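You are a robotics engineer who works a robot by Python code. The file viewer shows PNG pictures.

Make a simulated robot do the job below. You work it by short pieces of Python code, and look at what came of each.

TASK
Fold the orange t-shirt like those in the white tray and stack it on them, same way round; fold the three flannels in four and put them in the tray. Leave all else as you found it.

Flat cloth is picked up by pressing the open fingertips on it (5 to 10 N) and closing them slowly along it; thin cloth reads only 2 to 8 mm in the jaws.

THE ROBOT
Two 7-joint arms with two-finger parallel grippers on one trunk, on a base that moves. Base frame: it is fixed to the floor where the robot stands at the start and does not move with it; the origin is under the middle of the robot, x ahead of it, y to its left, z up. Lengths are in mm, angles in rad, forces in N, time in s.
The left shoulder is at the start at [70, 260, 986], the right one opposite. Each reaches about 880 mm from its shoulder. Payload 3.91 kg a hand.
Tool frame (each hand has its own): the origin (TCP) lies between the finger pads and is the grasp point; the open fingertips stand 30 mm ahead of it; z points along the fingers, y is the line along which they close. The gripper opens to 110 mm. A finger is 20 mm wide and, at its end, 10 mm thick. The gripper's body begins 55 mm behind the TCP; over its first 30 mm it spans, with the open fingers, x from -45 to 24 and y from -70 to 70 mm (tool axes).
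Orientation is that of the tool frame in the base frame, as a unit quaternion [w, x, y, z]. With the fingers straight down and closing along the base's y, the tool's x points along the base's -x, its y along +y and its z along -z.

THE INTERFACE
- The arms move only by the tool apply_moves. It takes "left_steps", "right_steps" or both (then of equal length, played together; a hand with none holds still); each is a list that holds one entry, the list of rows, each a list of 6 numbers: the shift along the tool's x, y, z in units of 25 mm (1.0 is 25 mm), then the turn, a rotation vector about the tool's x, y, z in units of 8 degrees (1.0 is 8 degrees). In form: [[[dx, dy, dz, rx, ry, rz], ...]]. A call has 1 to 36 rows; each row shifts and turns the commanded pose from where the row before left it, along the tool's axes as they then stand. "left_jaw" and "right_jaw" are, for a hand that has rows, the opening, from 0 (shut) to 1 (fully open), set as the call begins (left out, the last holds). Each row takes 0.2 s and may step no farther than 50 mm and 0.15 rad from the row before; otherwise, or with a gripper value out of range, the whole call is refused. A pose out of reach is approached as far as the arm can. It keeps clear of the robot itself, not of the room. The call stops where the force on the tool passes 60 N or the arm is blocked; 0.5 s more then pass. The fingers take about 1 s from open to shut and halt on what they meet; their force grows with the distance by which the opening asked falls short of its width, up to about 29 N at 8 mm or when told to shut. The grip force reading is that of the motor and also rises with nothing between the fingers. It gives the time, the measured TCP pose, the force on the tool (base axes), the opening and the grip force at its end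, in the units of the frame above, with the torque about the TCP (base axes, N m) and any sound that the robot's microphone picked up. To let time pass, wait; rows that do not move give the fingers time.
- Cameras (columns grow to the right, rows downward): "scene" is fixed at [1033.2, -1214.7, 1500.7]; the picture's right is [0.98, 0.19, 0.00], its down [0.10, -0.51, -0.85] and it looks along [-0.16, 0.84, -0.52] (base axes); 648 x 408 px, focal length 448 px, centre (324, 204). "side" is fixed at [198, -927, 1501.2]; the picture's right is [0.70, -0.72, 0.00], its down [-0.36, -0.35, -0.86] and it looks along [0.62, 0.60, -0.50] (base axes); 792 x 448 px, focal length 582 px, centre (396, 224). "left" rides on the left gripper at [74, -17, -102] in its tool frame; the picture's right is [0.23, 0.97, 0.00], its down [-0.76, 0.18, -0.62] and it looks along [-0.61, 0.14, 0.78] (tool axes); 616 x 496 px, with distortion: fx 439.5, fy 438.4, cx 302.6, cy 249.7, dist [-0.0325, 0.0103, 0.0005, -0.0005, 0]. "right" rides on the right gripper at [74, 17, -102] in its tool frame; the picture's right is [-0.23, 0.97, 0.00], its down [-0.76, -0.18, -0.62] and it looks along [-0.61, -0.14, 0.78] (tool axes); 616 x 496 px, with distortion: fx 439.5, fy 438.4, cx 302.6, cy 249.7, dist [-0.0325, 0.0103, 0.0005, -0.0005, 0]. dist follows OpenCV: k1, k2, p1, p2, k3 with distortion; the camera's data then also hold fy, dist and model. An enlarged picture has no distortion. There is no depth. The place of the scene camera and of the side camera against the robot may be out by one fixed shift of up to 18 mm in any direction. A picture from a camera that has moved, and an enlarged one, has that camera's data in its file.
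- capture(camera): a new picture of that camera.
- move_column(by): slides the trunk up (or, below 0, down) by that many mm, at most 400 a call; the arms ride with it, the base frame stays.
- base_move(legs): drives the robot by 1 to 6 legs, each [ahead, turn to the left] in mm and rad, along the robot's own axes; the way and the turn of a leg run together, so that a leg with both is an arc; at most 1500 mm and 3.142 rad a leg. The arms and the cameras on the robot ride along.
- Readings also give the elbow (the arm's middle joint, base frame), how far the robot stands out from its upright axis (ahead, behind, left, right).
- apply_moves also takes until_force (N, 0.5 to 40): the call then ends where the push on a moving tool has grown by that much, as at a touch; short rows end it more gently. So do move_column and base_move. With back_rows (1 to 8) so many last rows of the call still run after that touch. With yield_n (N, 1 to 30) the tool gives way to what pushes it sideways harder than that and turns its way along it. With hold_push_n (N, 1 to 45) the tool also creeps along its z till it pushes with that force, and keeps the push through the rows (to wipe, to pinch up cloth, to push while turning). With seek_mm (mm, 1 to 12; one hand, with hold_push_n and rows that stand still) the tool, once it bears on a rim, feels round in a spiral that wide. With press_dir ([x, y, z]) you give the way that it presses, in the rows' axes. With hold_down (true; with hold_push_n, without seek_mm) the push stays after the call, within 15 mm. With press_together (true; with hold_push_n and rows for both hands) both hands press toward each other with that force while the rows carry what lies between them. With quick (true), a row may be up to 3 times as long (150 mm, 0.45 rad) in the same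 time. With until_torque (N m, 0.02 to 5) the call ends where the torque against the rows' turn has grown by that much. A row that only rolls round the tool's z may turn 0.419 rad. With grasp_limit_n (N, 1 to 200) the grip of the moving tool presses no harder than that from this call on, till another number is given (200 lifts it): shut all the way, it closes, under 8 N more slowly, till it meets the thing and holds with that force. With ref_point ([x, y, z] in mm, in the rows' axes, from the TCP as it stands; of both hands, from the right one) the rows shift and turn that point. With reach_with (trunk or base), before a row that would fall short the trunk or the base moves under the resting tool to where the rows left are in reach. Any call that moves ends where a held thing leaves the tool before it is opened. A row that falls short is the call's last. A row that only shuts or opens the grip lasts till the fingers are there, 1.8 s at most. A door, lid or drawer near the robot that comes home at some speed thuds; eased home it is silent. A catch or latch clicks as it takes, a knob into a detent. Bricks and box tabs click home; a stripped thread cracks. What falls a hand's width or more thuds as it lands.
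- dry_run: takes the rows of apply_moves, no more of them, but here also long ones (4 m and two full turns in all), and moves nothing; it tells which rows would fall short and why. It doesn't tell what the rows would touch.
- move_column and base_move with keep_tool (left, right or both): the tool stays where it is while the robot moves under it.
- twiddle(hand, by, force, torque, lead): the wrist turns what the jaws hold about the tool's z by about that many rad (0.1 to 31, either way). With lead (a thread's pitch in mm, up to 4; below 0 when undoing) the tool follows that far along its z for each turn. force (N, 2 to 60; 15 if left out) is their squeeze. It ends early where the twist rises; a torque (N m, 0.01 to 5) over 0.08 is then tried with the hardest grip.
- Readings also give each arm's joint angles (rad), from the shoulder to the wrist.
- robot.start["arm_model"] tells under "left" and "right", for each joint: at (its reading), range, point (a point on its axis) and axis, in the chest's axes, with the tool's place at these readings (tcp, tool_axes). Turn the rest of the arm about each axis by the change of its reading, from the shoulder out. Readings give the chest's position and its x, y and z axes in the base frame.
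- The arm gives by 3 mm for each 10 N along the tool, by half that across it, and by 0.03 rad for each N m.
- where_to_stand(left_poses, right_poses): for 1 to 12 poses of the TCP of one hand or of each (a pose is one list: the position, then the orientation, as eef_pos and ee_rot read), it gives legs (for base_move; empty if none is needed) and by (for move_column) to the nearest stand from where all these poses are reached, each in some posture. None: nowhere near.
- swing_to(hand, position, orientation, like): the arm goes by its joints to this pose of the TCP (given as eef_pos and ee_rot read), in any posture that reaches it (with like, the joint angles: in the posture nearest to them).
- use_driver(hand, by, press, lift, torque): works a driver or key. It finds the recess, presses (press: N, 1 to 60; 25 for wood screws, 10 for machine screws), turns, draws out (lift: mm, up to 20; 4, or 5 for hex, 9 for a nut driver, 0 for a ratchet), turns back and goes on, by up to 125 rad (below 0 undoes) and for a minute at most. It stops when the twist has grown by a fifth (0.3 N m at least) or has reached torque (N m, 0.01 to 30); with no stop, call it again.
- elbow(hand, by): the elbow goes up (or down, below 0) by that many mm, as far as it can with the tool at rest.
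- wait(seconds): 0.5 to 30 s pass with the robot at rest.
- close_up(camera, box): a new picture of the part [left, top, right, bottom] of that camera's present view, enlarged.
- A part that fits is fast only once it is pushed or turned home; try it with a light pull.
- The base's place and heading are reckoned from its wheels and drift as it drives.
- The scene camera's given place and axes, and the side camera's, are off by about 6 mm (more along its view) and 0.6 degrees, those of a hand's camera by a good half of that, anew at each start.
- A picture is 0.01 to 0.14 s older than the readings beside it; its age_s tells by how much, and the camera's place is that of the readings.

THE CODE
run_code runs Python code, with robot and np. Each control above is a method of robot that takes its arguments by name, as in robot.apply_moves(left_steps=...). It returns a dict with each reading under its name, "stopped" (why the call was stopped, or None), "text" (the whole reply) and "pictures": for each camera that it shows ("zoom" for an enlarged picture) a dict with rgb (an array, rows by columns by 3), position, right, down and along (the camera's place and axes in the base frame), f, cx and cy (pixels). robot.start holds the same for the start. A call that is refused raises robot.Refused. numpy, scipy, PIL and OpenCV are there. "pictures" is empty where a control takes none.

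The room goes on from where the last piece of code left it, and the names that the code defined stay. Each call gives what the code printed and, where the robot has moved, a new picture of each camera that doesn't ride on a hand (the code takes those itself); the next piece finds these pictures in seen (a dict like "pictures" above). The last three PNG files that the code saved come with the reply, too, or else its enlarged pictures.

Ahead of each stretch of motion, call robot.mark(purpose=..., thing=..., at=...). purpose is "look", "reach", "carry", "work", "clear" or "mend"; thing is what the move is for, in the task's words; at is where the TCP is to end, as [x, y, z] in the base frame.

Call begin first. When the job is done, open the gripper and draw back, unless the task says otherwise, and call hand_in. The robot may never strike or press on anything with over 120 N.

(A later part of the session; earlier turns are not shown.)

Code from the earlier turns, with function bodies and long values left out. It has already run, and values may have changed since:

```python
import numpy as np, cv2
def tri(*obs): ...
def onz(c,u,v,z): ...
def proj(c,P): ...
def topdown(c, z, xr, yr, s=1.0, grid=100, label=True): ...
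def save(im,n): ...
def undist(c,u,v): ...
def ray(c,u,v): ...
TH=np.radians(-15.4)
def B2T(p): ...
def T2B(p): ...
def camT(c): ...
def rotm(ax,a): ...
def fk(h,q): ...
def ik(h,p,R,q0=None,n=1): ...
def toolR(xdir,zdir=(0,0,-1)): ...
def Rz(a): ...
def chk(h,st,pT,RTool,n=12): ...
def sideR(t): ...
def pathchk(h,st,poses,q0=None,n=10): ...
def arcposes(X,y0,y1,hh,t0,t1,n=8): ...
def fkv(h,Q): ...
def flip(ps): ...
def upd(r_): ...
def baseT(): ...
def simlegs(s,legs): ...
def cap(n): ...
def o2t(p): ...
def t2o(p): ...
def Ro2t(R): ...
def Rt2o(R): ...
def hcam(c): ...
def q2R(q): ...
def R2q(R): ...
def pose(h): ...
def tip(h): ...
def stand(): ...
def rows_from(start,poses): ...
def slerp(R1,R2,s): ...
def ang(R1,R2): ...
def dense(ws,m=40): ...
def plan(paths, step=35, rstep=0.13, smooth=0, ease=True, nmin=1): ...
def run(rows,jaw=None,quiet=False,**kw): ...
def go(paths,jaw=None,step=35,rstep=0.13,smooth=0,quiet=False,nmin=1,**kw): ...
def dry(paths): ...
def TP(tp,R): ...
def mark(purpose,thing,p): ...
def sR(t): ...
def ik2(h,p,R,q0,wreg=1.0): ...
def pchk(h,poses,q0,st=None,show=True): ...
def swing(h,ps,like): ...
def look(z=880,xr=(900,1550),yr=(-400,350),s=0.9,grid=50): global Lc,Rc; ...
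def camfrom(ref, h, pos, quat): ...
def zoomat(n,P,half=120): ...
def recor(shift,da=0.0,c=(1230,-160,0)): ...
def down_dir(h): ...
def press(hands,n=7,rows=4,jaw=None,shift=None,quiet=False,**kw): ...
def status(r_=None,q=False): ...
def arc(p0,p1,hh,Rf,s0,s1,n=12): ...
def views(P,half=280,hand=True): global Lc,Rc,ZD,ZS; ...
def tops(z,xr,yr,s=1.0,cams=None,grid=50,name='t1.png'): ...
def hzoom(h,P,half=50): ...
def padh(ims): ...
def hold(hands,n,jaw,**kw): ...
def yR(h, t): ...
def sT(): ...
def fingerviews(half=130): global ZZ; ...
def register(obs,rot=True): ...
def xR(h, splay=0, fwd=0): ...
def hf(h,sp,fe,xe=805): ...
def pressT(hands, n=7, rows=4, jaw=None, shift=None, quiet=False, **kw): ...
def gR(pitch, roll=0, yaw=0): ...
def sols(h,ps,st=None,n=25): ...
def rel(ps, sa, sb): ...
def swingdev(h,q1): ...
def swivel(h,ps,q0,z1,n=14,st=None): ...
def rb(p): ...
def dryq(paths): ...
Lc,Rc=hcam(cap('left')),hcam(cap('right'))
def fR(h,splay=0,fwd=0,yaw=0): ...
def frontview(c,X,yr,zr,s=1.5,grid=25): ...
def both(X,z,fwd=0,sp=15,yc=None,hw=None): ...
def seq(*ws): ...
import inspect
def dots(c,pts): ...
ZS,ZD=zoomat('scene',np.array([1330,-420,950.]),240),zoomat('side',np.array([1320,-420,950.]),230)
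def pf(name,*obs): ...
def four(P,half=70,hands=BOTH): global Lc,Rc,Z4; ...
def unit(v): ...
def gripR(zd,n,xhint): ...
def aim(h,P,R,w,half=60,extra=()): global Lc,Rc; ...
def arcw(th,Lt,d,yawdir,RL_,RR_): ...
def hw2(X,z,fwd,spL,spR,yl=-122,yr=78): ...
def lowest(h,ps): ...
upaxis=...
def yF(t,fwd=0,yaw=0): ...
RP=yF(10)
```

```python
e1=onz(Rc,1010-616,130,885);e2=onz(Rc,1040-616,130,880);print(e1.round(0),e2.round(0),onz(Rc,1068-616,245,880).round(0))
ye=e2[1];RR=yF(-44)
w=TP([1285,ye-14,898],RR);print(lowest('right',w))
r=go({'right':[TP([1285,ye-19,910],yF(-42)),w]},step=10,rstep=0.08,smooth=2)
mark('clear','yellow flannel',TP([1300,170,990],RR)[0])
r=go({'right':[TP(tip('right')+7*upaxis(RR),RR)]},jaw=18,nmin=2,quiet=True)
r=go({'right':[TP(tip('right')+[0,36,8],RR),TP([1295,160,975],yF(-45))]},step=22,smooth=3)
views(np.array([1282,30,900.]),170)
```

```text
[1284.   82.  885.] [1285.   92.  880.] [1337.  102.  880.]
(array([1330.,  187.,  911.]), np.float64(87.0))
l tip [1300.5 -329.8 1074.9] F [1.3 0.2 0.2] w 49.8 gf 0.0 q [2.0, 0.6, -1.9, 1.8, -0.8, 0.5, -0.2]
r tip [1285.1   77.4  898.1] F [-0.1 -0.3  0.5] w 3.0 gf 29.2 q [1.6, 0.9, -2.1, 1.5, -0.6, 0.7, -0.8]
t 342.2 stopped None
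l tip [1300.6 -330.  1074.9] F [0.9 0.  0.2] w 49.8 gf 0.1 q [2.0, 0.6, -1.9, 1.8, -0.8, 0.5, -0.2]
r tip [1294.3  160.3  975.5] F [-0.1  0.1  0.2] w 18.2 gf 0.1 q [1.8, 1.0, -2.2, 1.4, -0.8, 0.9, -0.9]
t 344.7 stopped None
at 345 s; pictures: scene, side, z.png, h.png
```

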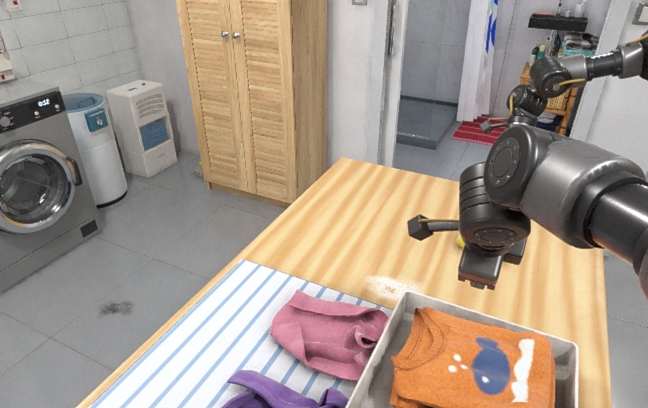

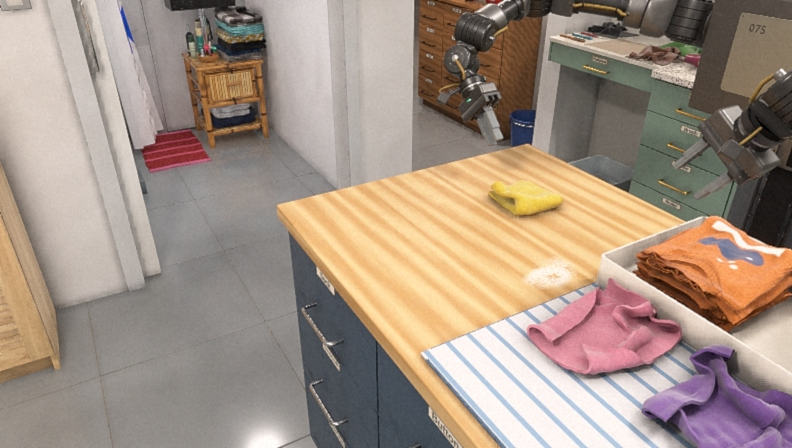

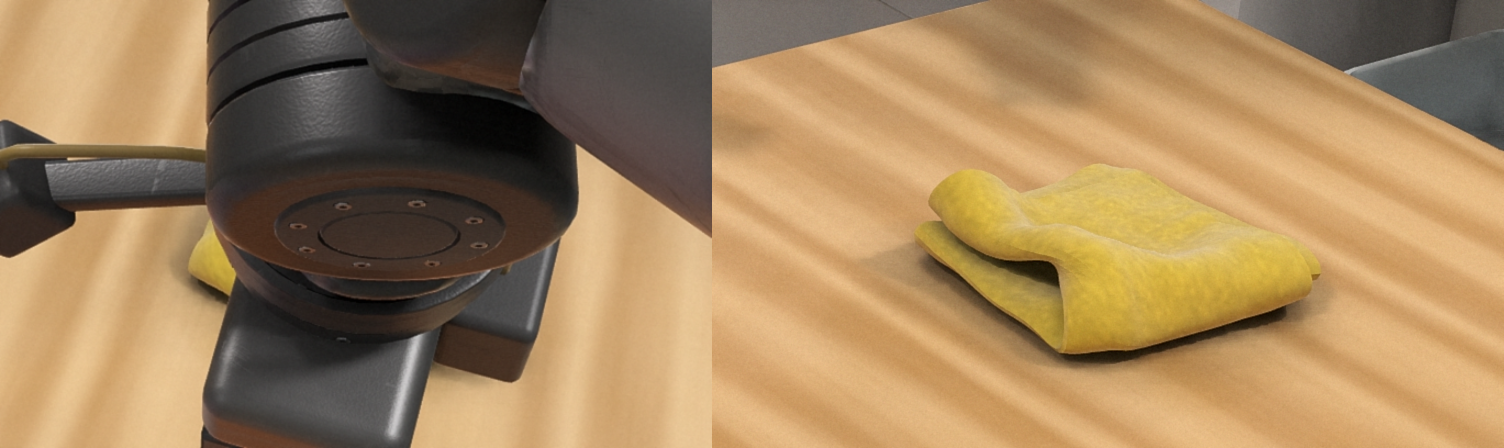

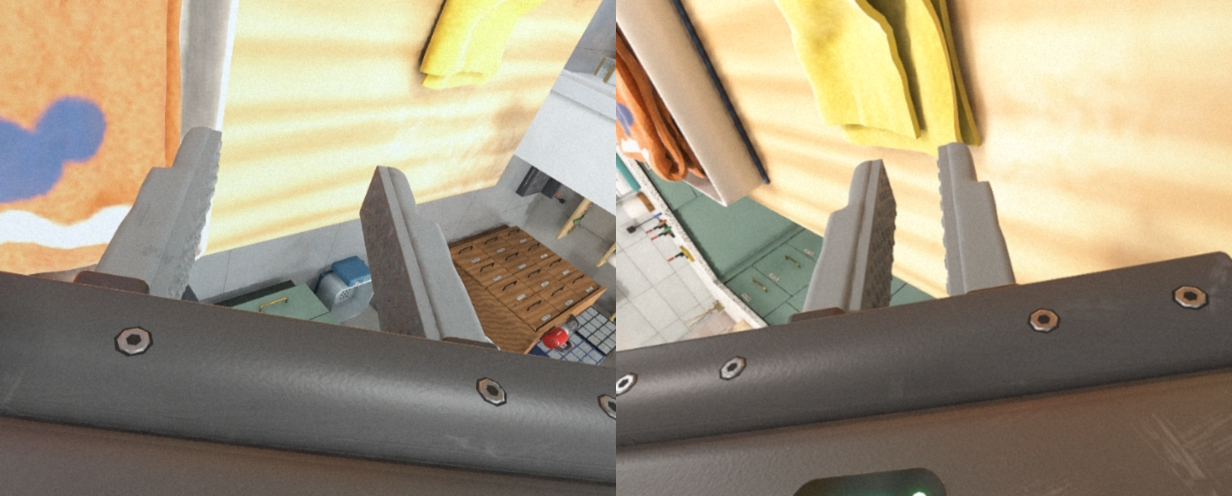

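```python
print(tri((Lc,421,70),(ZD,1312-712,290)),onz(ZD,1066-712,352,878).round(0))
RS=yF(27);S=np.array([1284,-12,891.])
Lw=[TP([1290,-160,1040],yF(32)),TP(S-50*RS[:,2],RS)]
Rw=[TP([1297,185,1030],slerp(pose('right')[1],fR('right',75,0),0.5)),TP([1300,170,1075],fR('right',75,0))]
ok,t=dryq({'left':Lw,'right':Rw});print(t)
if ok:
    mark('reach','folded yellow flannel',TP(S,RS)[0])
    r=go({'left':Lw,'right':Rw},jaw={'left':42,'right':40},step=35,rstep=0.14,smooth=6)
c,im=aim('left',S,RS,42,80)
save(padh([im,topdown(Lc,890,(1200,1370),(-70,110),2.9,grid=20)]),'h.png')
views(np.array([1282,20,900.]),170,hand=False)
```

```text
(array([1326.21023979,  -46.2012886 ,  890.98558495]), [1.3, 1.3]) [1223.  -16.  878.]
every row is in reach
l tip [1282.2  -35.1  934.8] F [ 0.9 -0.2  0.2] w 41.6 gf 0.1 q [1.7, -0.2, -2.0, 1.1, -0.7, 0.4, -0.1]
r tip [1299.9  170.7 1074.7] F [-0.4  0.3  0.3] w 39.9 gf 0.0 q [1.6, 1.0, -1.7, 1.0, -1.3, 1.3, 0.2]
t 347.7 stopped None
at 348 s; pictures: scene, side, h.png, z.png
```

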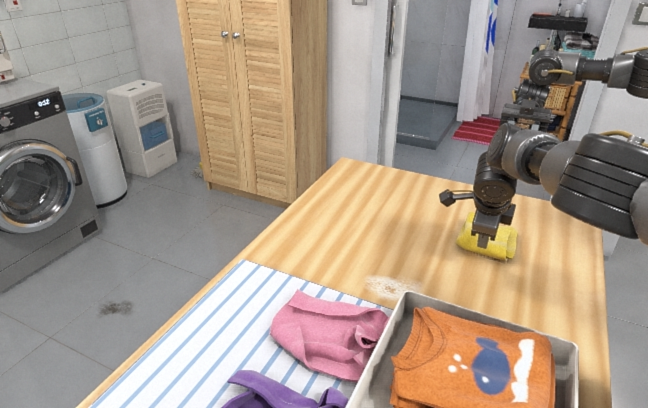

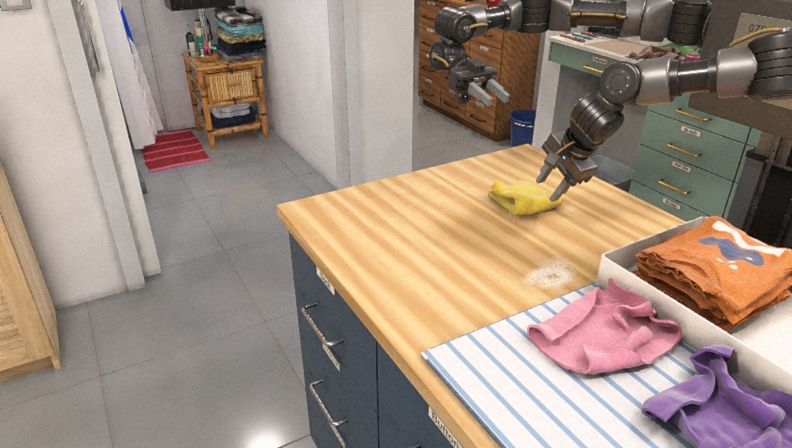

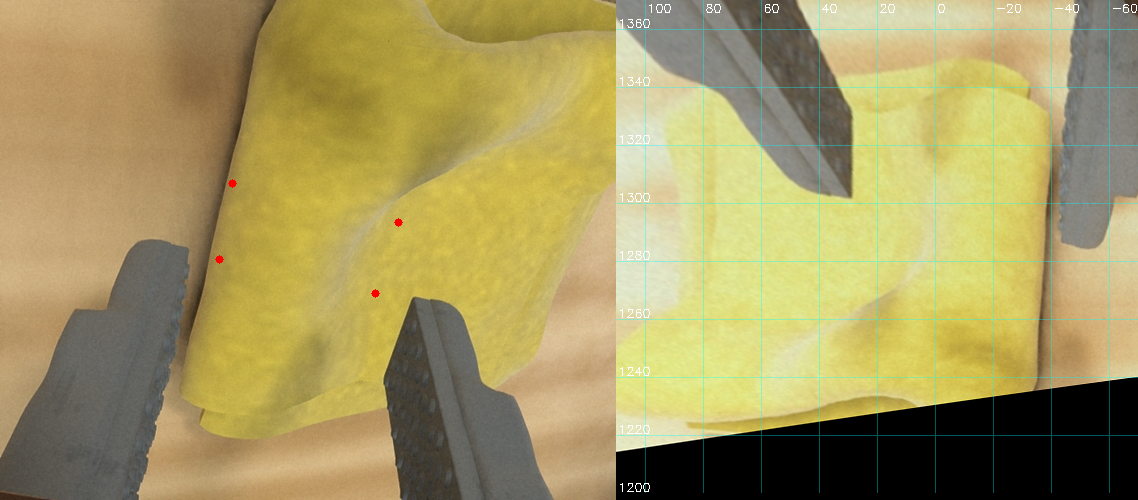

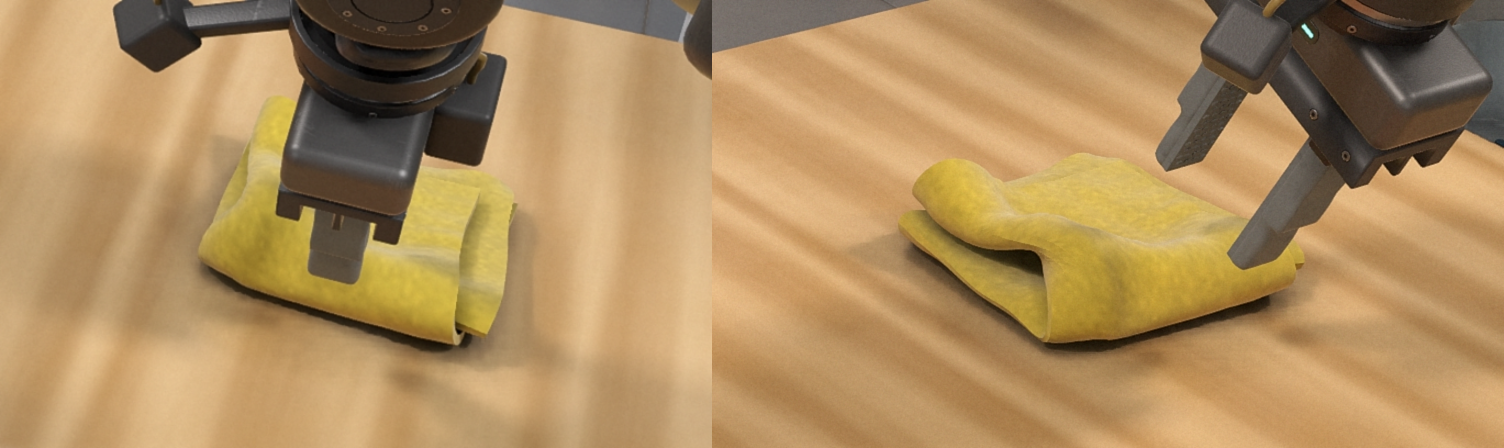

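```python
r=go({'left':[TP([1283,-21,890],RS)]},step=15)
for cy,cz,j in((-14,887,28),(-7,884.5,12),(-5,884.5,0)):
    r=go({'left':[TP([1283,cy,cz],RS)]},jaw=j,nmin=2,quiet=(j>0))
r=hold(['left'],2,0)
four(np.array([1283,0,895.]),80,hands=['left'])
```

```text
l tip [1283.2  -20.3  889.5] F [ 0.8 -0.1 -0.2] w 41.6 gf 0.0 q [1.6, -0.2, -2.0, 1.0, -0.7, 0.4, -0.1]
r tip [1299.8  170.6 1074.4] F [-0.6  0.2  0.3] w 39.9 gf 0.0 q [1.6, 1.0, -1.7, 1.0, -1.3, 1.4, 0.2]
t 349.0 stopped None
l tip [1282.1   -4.9  886.2] F [-0.2 -0.8  5.7] w 8.9 gf 29.1 q [1.6, -0.3, -2.0, 0.9, -0.7, 0.4, -0.1]
r tip [1300.2  170.4 1074.5] F [-0.6  0.2  0.4] w 39.9 gf 0.1 q [1.6, 1.0, -1.7, 1.0, -1.3, 1.4, 0.2]
t 351.5 stopped None
l tip [1282.1   -5.   886.2] F [-0.1 -0.7  5.5] w 8.9 gf 29.1 q [1.6, -0.3, -2.0, 0.9, -0.7, 0.4, -0.1]
r tip [1300.2  170.4 1074.6] F [-0.6  0.2  0.4] w 39.9 gf 0.0 q [1.6, 1.0, -1.7, 1.0, -1.3, 1.4, 0.2]
t 352.0 stopped None | left_mean force: [-0.27, -0.58, 5.42] / right_mean force: [-0.58, 0.22, 0.36]
{'scene': (408, 648), 'side': (448, 792), 'left': (500, 616)}
at 352 s; pictures: scene, side, z.png, h.png
```

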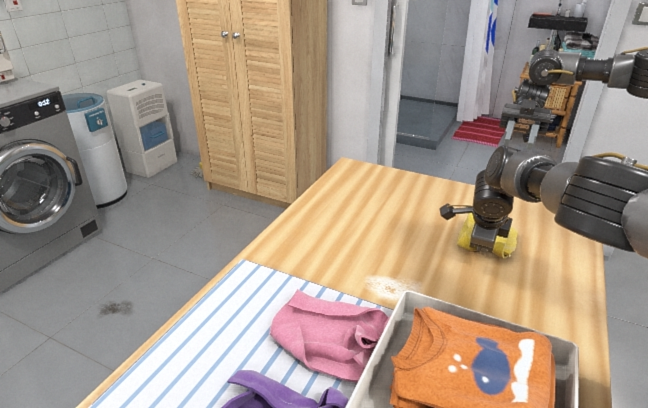

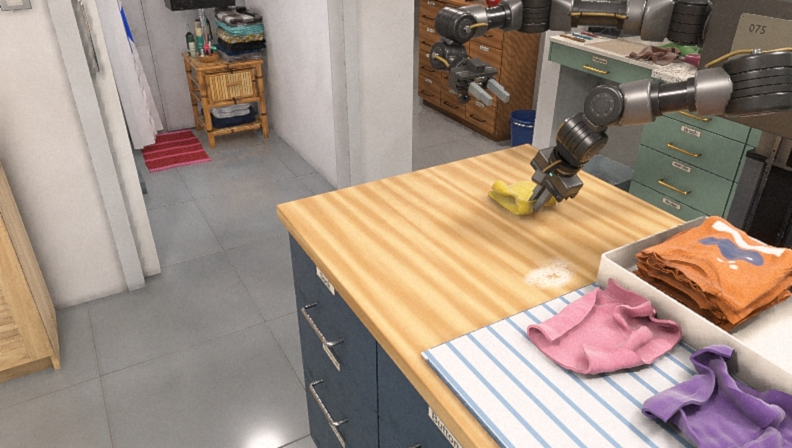

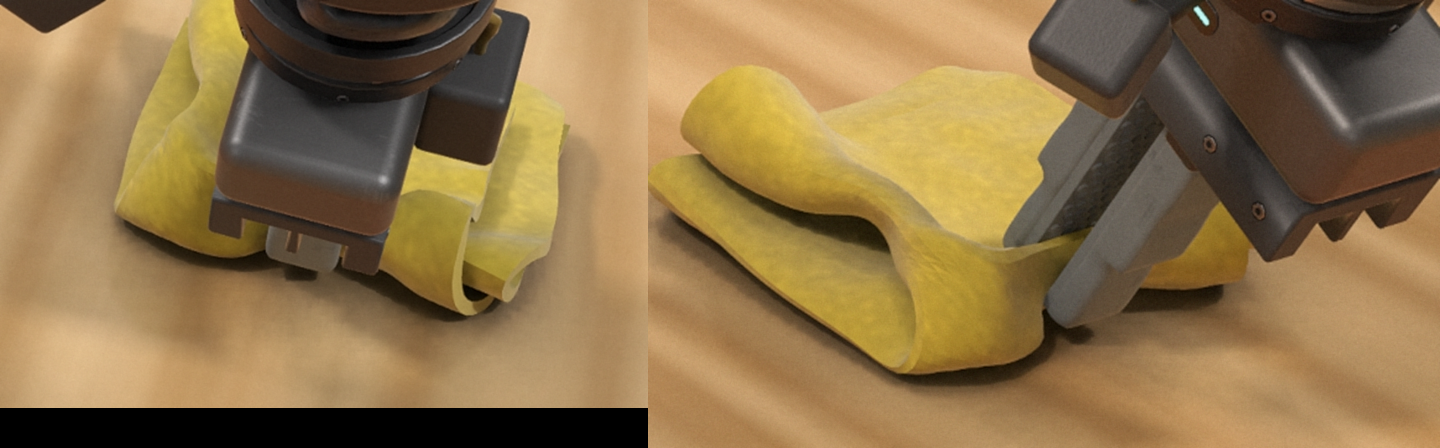

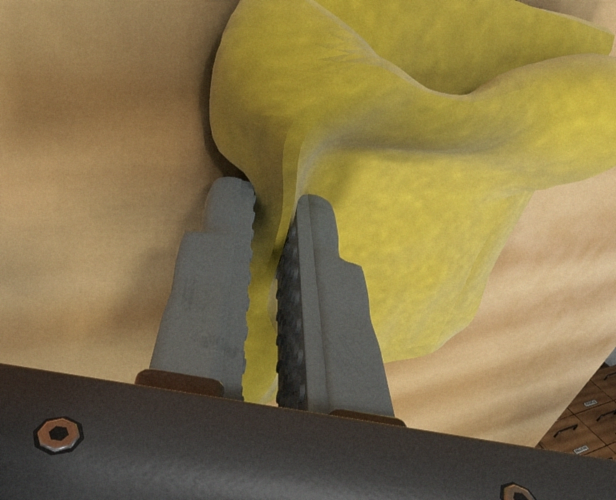

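```python
Lw=[TP([1283,5,940],yF(27)),TP([1283,-10,1030],yF(25)),TP([1280,-190,1135],yF(20)),TP([1270,-440,1150],yF(12,3,5)),TP([1255,-610,1135],yF(6,6,15))]
ok,t=dryq({'left':Lw});print(t)
if ok:
    mark('carry','folded yellow flannel',TP([1320,-600,910],fR('left',0,30))[0])
    r=go({'left':Lw},step=32,smooth=8)
Lc=hcam(cap('left'));save(padh([Lc['rgb'],topdown(Lc,942,(1150,1500),(-900,-450),1.4,grid=50)]),'h.png')
views(np.array([1255,-560,1050.]),200,hand=False)
```

```text
every row is in reach
l tip [1257.  -609.2 1135.6] F [-0.2 -0.4  0. ] w 8.6 gf 27.7 q [2.3, 0.6, -2.4, 1.4, -1.2, 0.6, -0.7]
r tip [1299.7  170.5 1074.4] F [-0.2 -0.4  0.2] w 39.9 gf 0.1 q [1.6, 1.0, -1.7, 1.0, -1.3, 1.4, 0.2]
t 357.5 stopped None
at 358 s; pictures: scene, side, h.png, z.png
```

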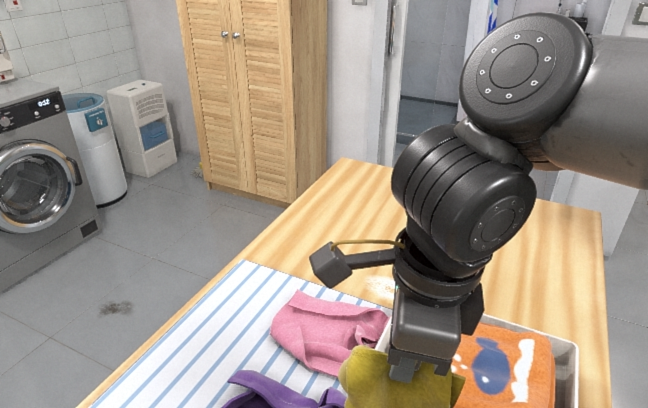

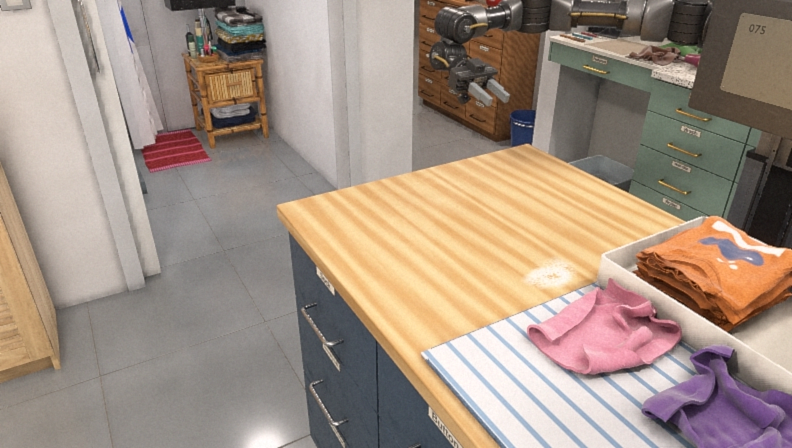

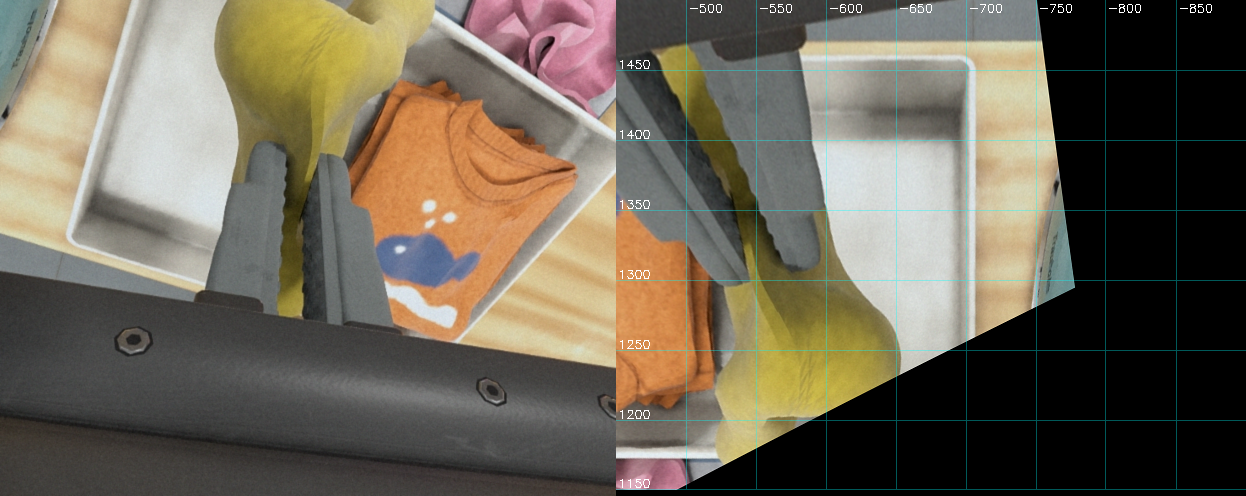

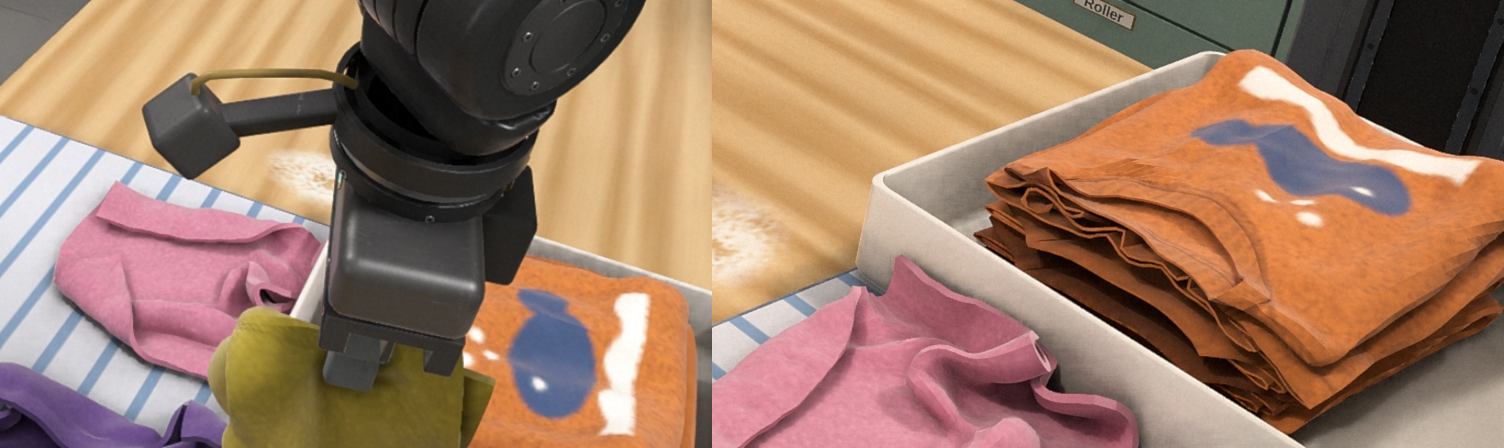

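```python
Lw=[TP([1270,-607,1090],slerp(pose('left')[1],fR('left',0,15),0.6)),TP([1275,-605,1045],fR('left',0,15))]
fin=[TP([1245,-605,975],fR('left',0,15)),TP([1290,-605,897],fR('left',0,33))]
print(lowest('left',fin[-1]))
ok,t=dryq({'left':Lw+fin});print(t)
if ok: r=go({'left':Lw},step=25,smooth=5)
Lc=hcam(cap('left'))
im=Lc['rgb'].copy()
save(padh([im,topdown(Lc,942,(1150,1500),(-750,-450),1.4,grid=50)]),'h.png')
```

```text
(array([1395., -560.,  930.]), np.float64(-700.0))
every row is in reach
l tip [1274.9 -604.5 1045. ] F [-0.4 -0.3  0.2] w 7.9 gf 25.9 q [2.1, 0.9, -2.1, 1.7, -1.2, 0.1, 0.9]
r tip [1299.9  170.5 1074.5] F [-0.3  0.1  0.5] w 39.9 gf 0.0 q [1.6, 1.0, -1.7, 1.0, -1.3, 1.4, 0.2]
t 361.1 stopped None
at 361 s; pictures: scene, side, h.png
```

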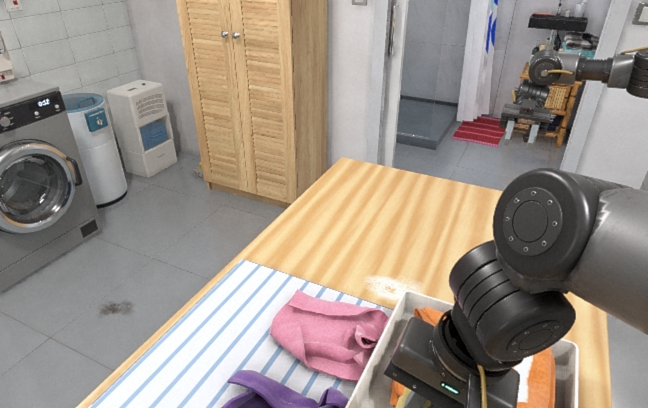

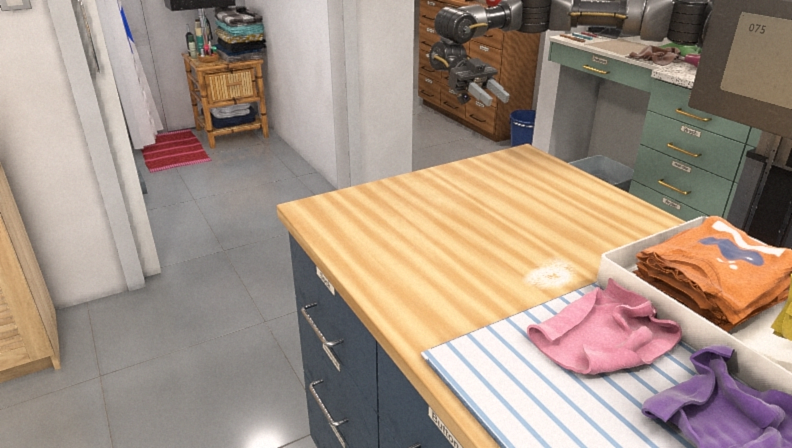

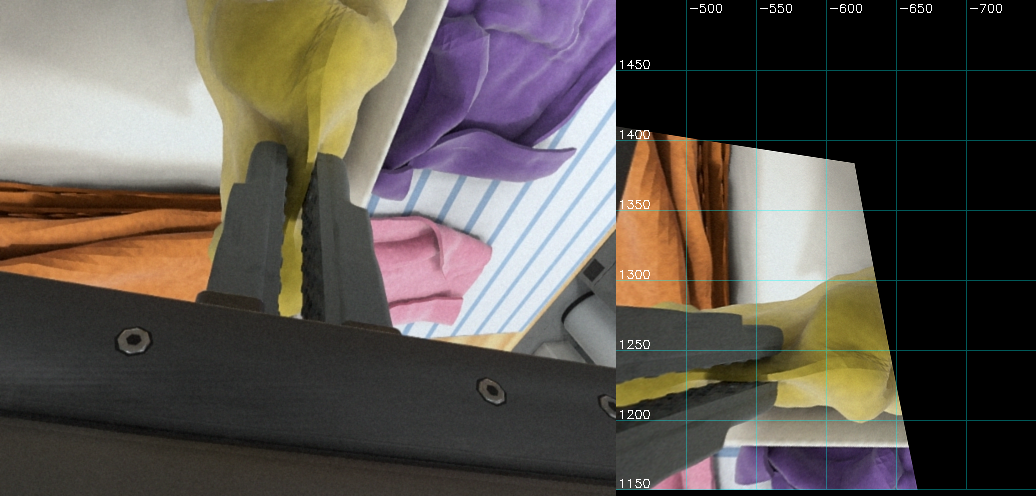

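```python
Lw=[TP([1248,-605,1005],fR('left',0,15)),TP([1246,-605,972],fR('left',0,17)),TP([1278,-605,932],fR('left',0,27)),TP([1296,-605,905],fR('left',0,34))]
r=go({'left':Lw},step=16,rstep=0.1,smooth=4)
Lc=hcam(cap('left'))
A=zoomat('side',np.array([1240,-545,910.]),120)
save(padh([Lc['rgb'],A['rgb']]),'h.png')
```

```text
l tip [1295.2 -605.1  909.5] F [-1.8 -0.8  7.9] w 7.9 gf 26.2 q [1.8, 1.1, -2.1, 2.0, -0.8, -0.6, 0.8]
r tip [1300.3  171.  1074.4] F [-0.6 -0.4  0. ] w 39.9 gf 0.1 q [1.6, 1.0, -1.7, 1.0, -1.3, 1.4, 0.2]
t 366.3 stopped None
at 366 s; pictures: scene, side, h.png
```

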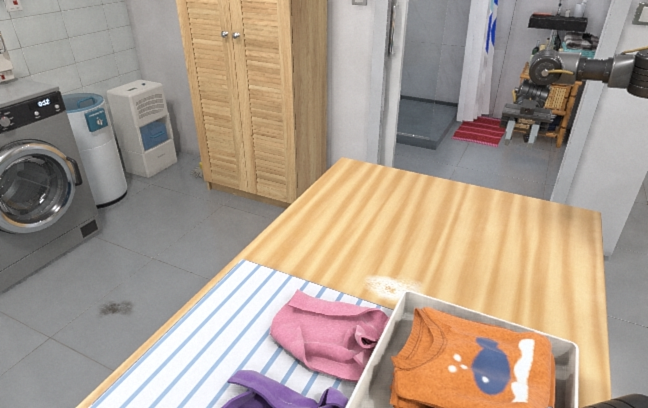

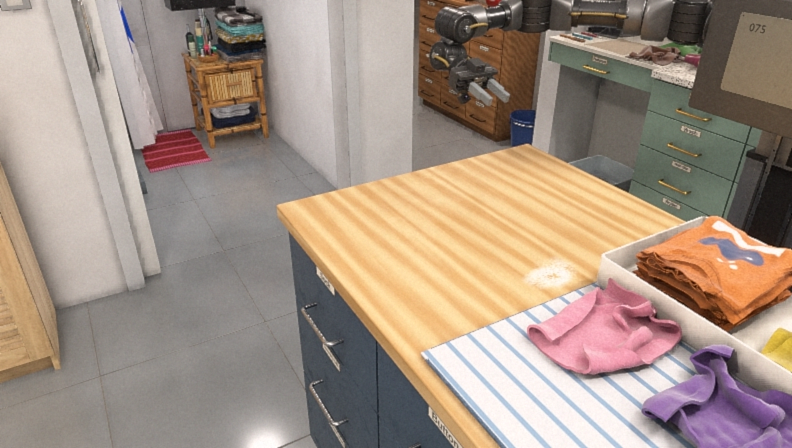

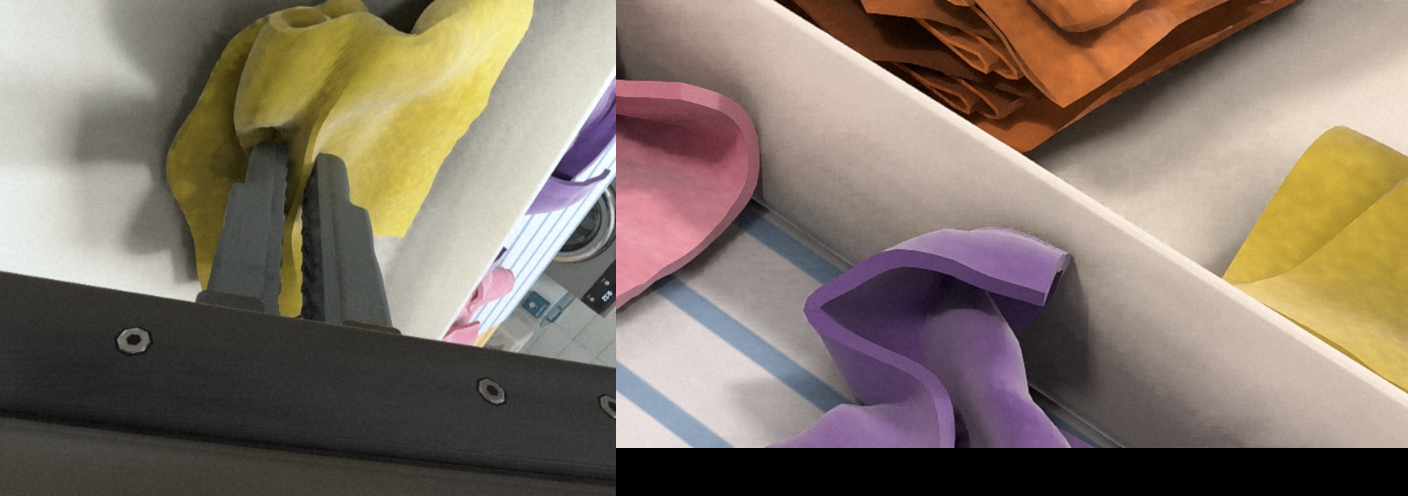

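```python
A=hcam(robot.close_up(camera='left',box=[120,0,540,338])['pictures']['zoom'])
save(cv2.resize(A['rgb'],None,fx=1.6,fy=1.6,interpolation=cv2.INTER_CUBIC),'a.png')
save(np.hstack([topdown(Lc,z_,(1170,1370),(-700,-500),3,grid=20) for z_ in(885,900)]),'t1.png')
print(Lc['position'].round(0))
```

```text
[1385. -679. 1008.]
at 366 s; pictures: a.png, t1.png
```

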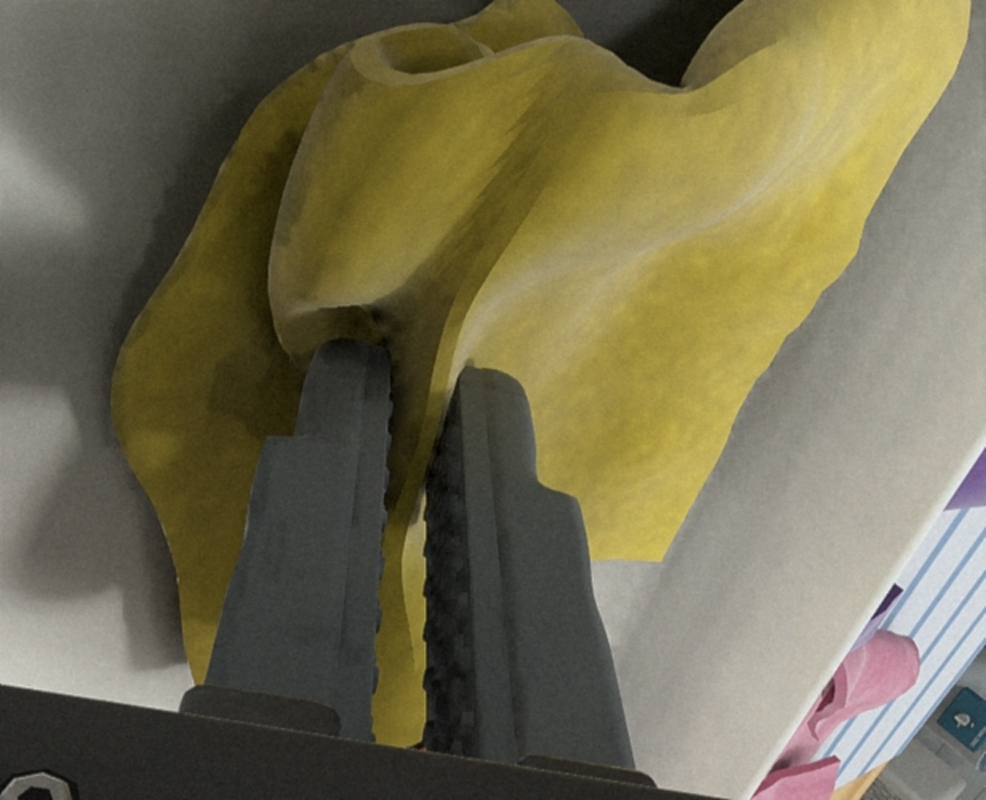

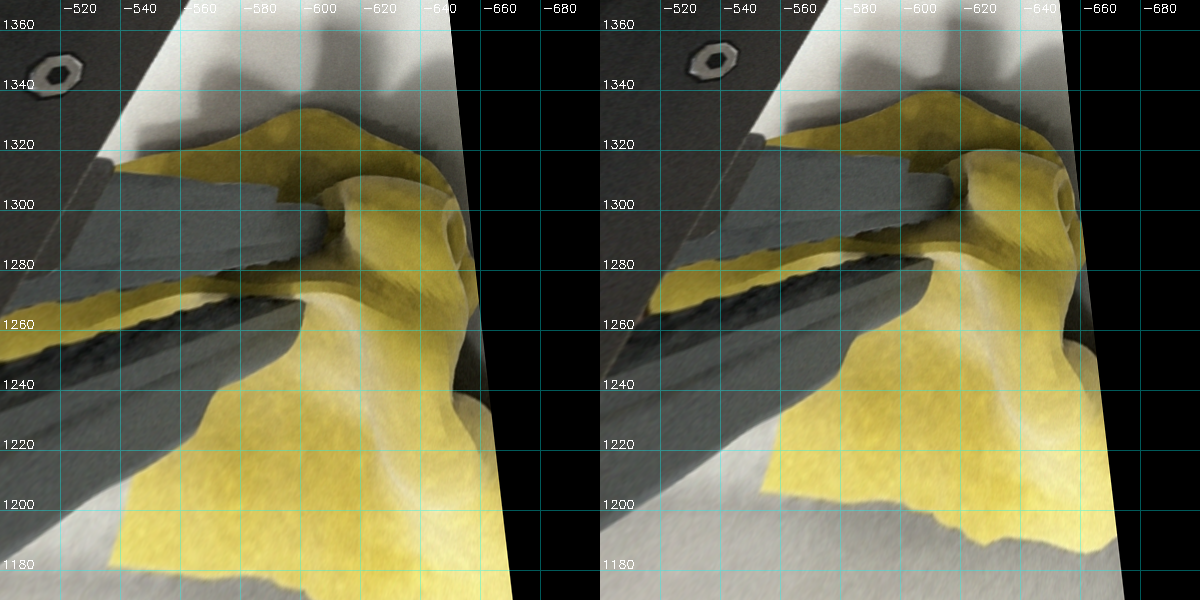

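```python
mark('mend','folded yellow flannel',TP([1300,-605,905],fR('left',0,35))[0])
Lw=[TP([1288,-605,960],fR('left',0,34)),TP([1262,-605,1060],fR('left',0,36)),TP([1215,-605,1095],fR('left',0,40))]
r=go({'left':Lw},step=22,smooth=5)
Lc,Rc=hcam(cap('left')),hcam(cap('right'))
B=hzoom('right',np.array([1195,-605,1040.]),130)
A=zoomat('side',np.array([1190,-570,1030.]),150)
save(padh([Lc['rgb'],B['rgb']]),'h.png');save(A['rgb'],'a.png')
```

```text
l tip [1213.2 -605.2 1089.1] F [ 0.2 -0.7  0.6] w 7.6 gf 25.7 q [2.1, 1.0, -2.0, 1.9, -1.0, -0.2, 0.8]
r tip [1299.8  170.3 1074.4] F [-0.5 -0.1  0.4] w 39.9 gf 0.1 q [1.6, 1.0, -1.7, 1.0, -1.3, 1.4, 0.2]
t 368.9 stopped None
at 369 s; pictures: scene, side, h.png, a.png
```

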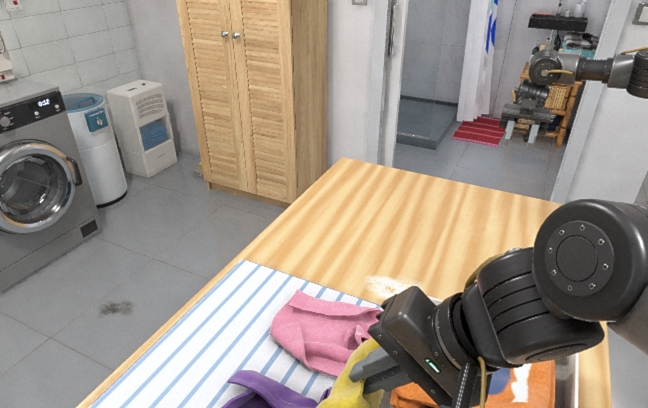

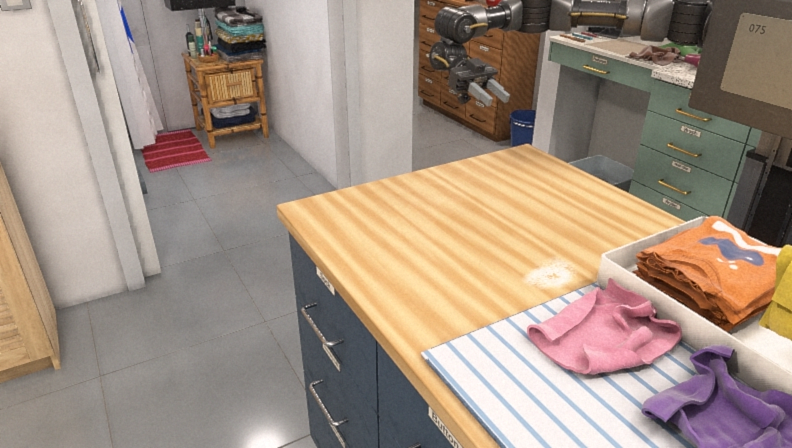

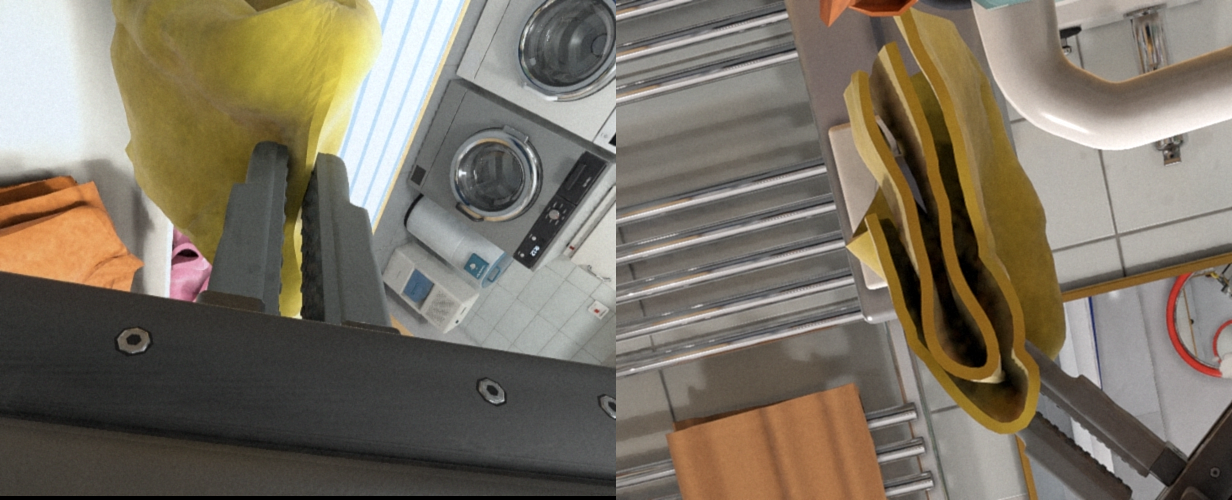

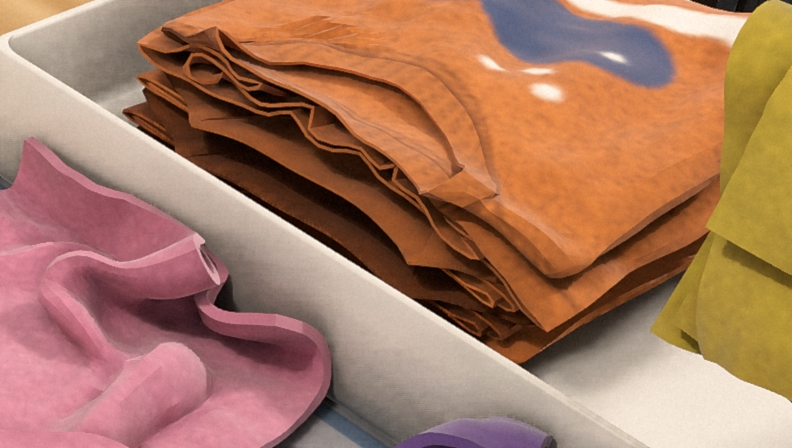

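```python
t0=tip('left')
for nm,b,a in(('bottom outer',(895-616,15),(650,330)),('inner2',(885-616,45),(693,352)),('inner1',(853-616,75),(703,358)),('top outer',(866-616,215),(707,228))):
    p,e=tri((B,*b),(A,*a));print(nm,p.round(0),e,(p-t0).round(0))
for nm,b in(('apex',(1015-616,432)),('inner apex',(980-616,378)),('tipproj',None)):
    if b: o,d=ray(B,*b);print(nm,(o+d*(-550-o[1])/d[1]-t0).round(0))
    else: print(proj(B,t0))
```

```text
bottom outer [1211. -543.  961.] [2.2, 2.2] [  -2.   62. -128.]
inner2 [1203. -561.  968.] [2.3, 2.3] [ -10.   44. -121.]
inner1 [1189. -569.  976.] [0.6, 0.6] [ -24.   36. -113.]
top outer [1184. -558. 1023.] [0.2, 0.2] [-30.  47. -66.]
apex [ 8. 55. 21.]
inner apex [-1. 55. -1.]
(array(380.09351398), array(368.69021349))
at 369 s; pictures: none, as the robot has not moved
```

```python
RT=fR('left',0,40)
Lw=[TP([1222,-605,1060],RT),TP([1216,-605,1030],RT),TP([1210,-605,1005],RT),TP([1255,-605,975],RT),TP([1298,-605,940],RT),TP([1302,-605,920],RT)]
ok,t=dryq({'left':Lw});print(t)
if ok: r=go({'left':Lw},step=16,rstep=0.1,smooth=3)
def lview(z=(885,900),xr=(1170,1400),yr=(-720,-500)):
    global Lc,A
    Lc=hcam(cap('left'))
    A=zoomat('side',np.array([1240,-545,910.]),120)
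    save(padh([Lc['rgb'],A['rgb']]),'h.png')
    save(np.hstack([topdown(Lc,z_,xr,yr,2.5,grid=20) for z_ in z]),'t1.png')
lview()
```

```text
Traceback (most recent call last):
  File "code159", line 4, in <module>
    ok,t=dryq({'left':Lw});print(t)
         ~~~~^^^^^^^^^^^^^
  File "code83", line 3, in dryq
    r_=robot.dry_run(**{h+'_steps':[rows_from(pose(h),w)] for h,w in paths.items()});return 'every row' in r_['text'],r_['text']
Refused: 100.3296 is not a number from -60 to 60
at 369 s; pictures: none, as the robot has not moved
```

```python
import types,linecache,re
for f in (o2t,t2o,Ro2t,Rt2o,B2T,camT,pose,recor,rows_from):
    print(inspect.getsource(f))
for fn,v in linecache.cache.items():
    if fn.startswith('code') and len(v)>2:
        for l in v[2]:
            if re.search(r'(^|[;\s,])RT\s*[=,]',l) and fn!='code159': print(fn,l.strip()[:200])
used=set()
for nm,f in list(globals().items()):
    if isinstance(f,types.FunctionType) and f.__code__.co_filename.startswith('code'):
        used|={x for x in f.__code__.co_names if x in globals() and not callable(globals()[x]) and not isinstance(globals()[x],types.ModuleType)}
print(sorted(used))
```

```text
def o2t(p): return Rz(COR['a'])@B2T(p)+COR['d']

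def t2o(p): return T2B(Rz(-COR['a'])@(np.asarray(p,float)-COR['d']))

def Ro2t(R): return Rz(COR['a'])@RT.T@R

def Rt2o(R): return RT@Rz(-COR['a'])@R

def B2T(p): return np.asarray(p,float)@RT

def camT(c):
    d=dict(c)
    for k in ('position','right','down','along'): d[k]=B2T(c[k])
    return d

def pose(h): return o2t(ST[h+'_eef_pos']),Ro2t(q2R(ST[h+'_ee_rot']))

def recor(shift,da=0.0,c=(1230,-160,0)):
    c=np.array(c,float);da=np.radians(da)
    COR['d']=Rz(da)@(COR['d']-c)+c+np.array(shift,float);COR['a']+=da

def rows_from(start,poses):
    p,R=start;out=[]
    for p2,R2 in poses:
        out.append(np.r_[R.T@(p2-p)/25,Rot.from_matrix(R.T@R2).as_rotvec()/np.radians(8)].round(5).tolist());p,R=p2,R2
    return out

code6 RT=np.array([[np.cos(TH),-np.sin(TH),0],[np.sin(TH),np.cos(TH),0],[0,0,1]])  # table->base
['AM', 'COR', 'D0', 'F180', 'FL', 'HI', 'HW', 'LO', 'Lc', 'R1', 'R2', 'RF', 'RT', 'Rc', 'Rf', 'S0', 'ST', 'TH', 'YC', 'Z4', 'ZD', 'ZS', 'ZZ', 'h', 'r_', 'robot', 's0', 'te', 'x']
at 369 s; pictures: none, as the robot has not moved
```

```python
RT=np.array([[np.cos(TH),-np.sin(TH),0],[np.sin(TH),np.cos(TH),0],[0,0,1]])
print(tip('left'),np.degrees(TH))
assert np.linalg.norm(tip('left')-[1213.2,-605.2,1089.1])<3
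Rk=fR('left',0,40)
Lw=[TP([1222,-605,1060],Rk),TP([1216,-605,1030],Rk),TP([1210,-605,1005],Rk),TP([1255,-605,975],Rk),TP([1298,-605,940],Rk),TP([1302,-605,920],Rk)]
ok,t=dryq({'left':Lw});print(t)
if ok: r=go({'left':Lw},step=16,rstep=0.1,smooth=3)
def lview(z=(885,900),xr=(1170,1400),yr=(-720,-500)):
    global Lc,A
    Lc=hcam(cap('left'))
    A=zoomat('side',np.array([1240,-545,910.]),120)
    save(padh([Lc['rgb'],A['rgb']]),'h.png')
    save(np.hstack([topdown(Lc,z_,xr,yr,2.5,grid=20) for z_ in z]),'t1.png')
lview()
```

```text
[1213.18713628 -605.19364129 1089.08298166] -15.399999999999999
every row is in reach
l tip [1302.8 -604.7  920.3] F [ 0.6 -0.3  0.8] w 7.6 gf 25.3 q [1.8, 1.2, -2.1, 2.1, -0.7, -0.6, 0.7]
r tip [1300.   170.3 1074.6] F [-0.5 -0.1  0.3] w 39.9 gf 0.0 q [1.6, 1.0, -1.7, 1.0, -1.3, 1.4, 0.2]
t 372.7 stopped None
at 373 s; pictures: scene, side, h.png, t1.png
```

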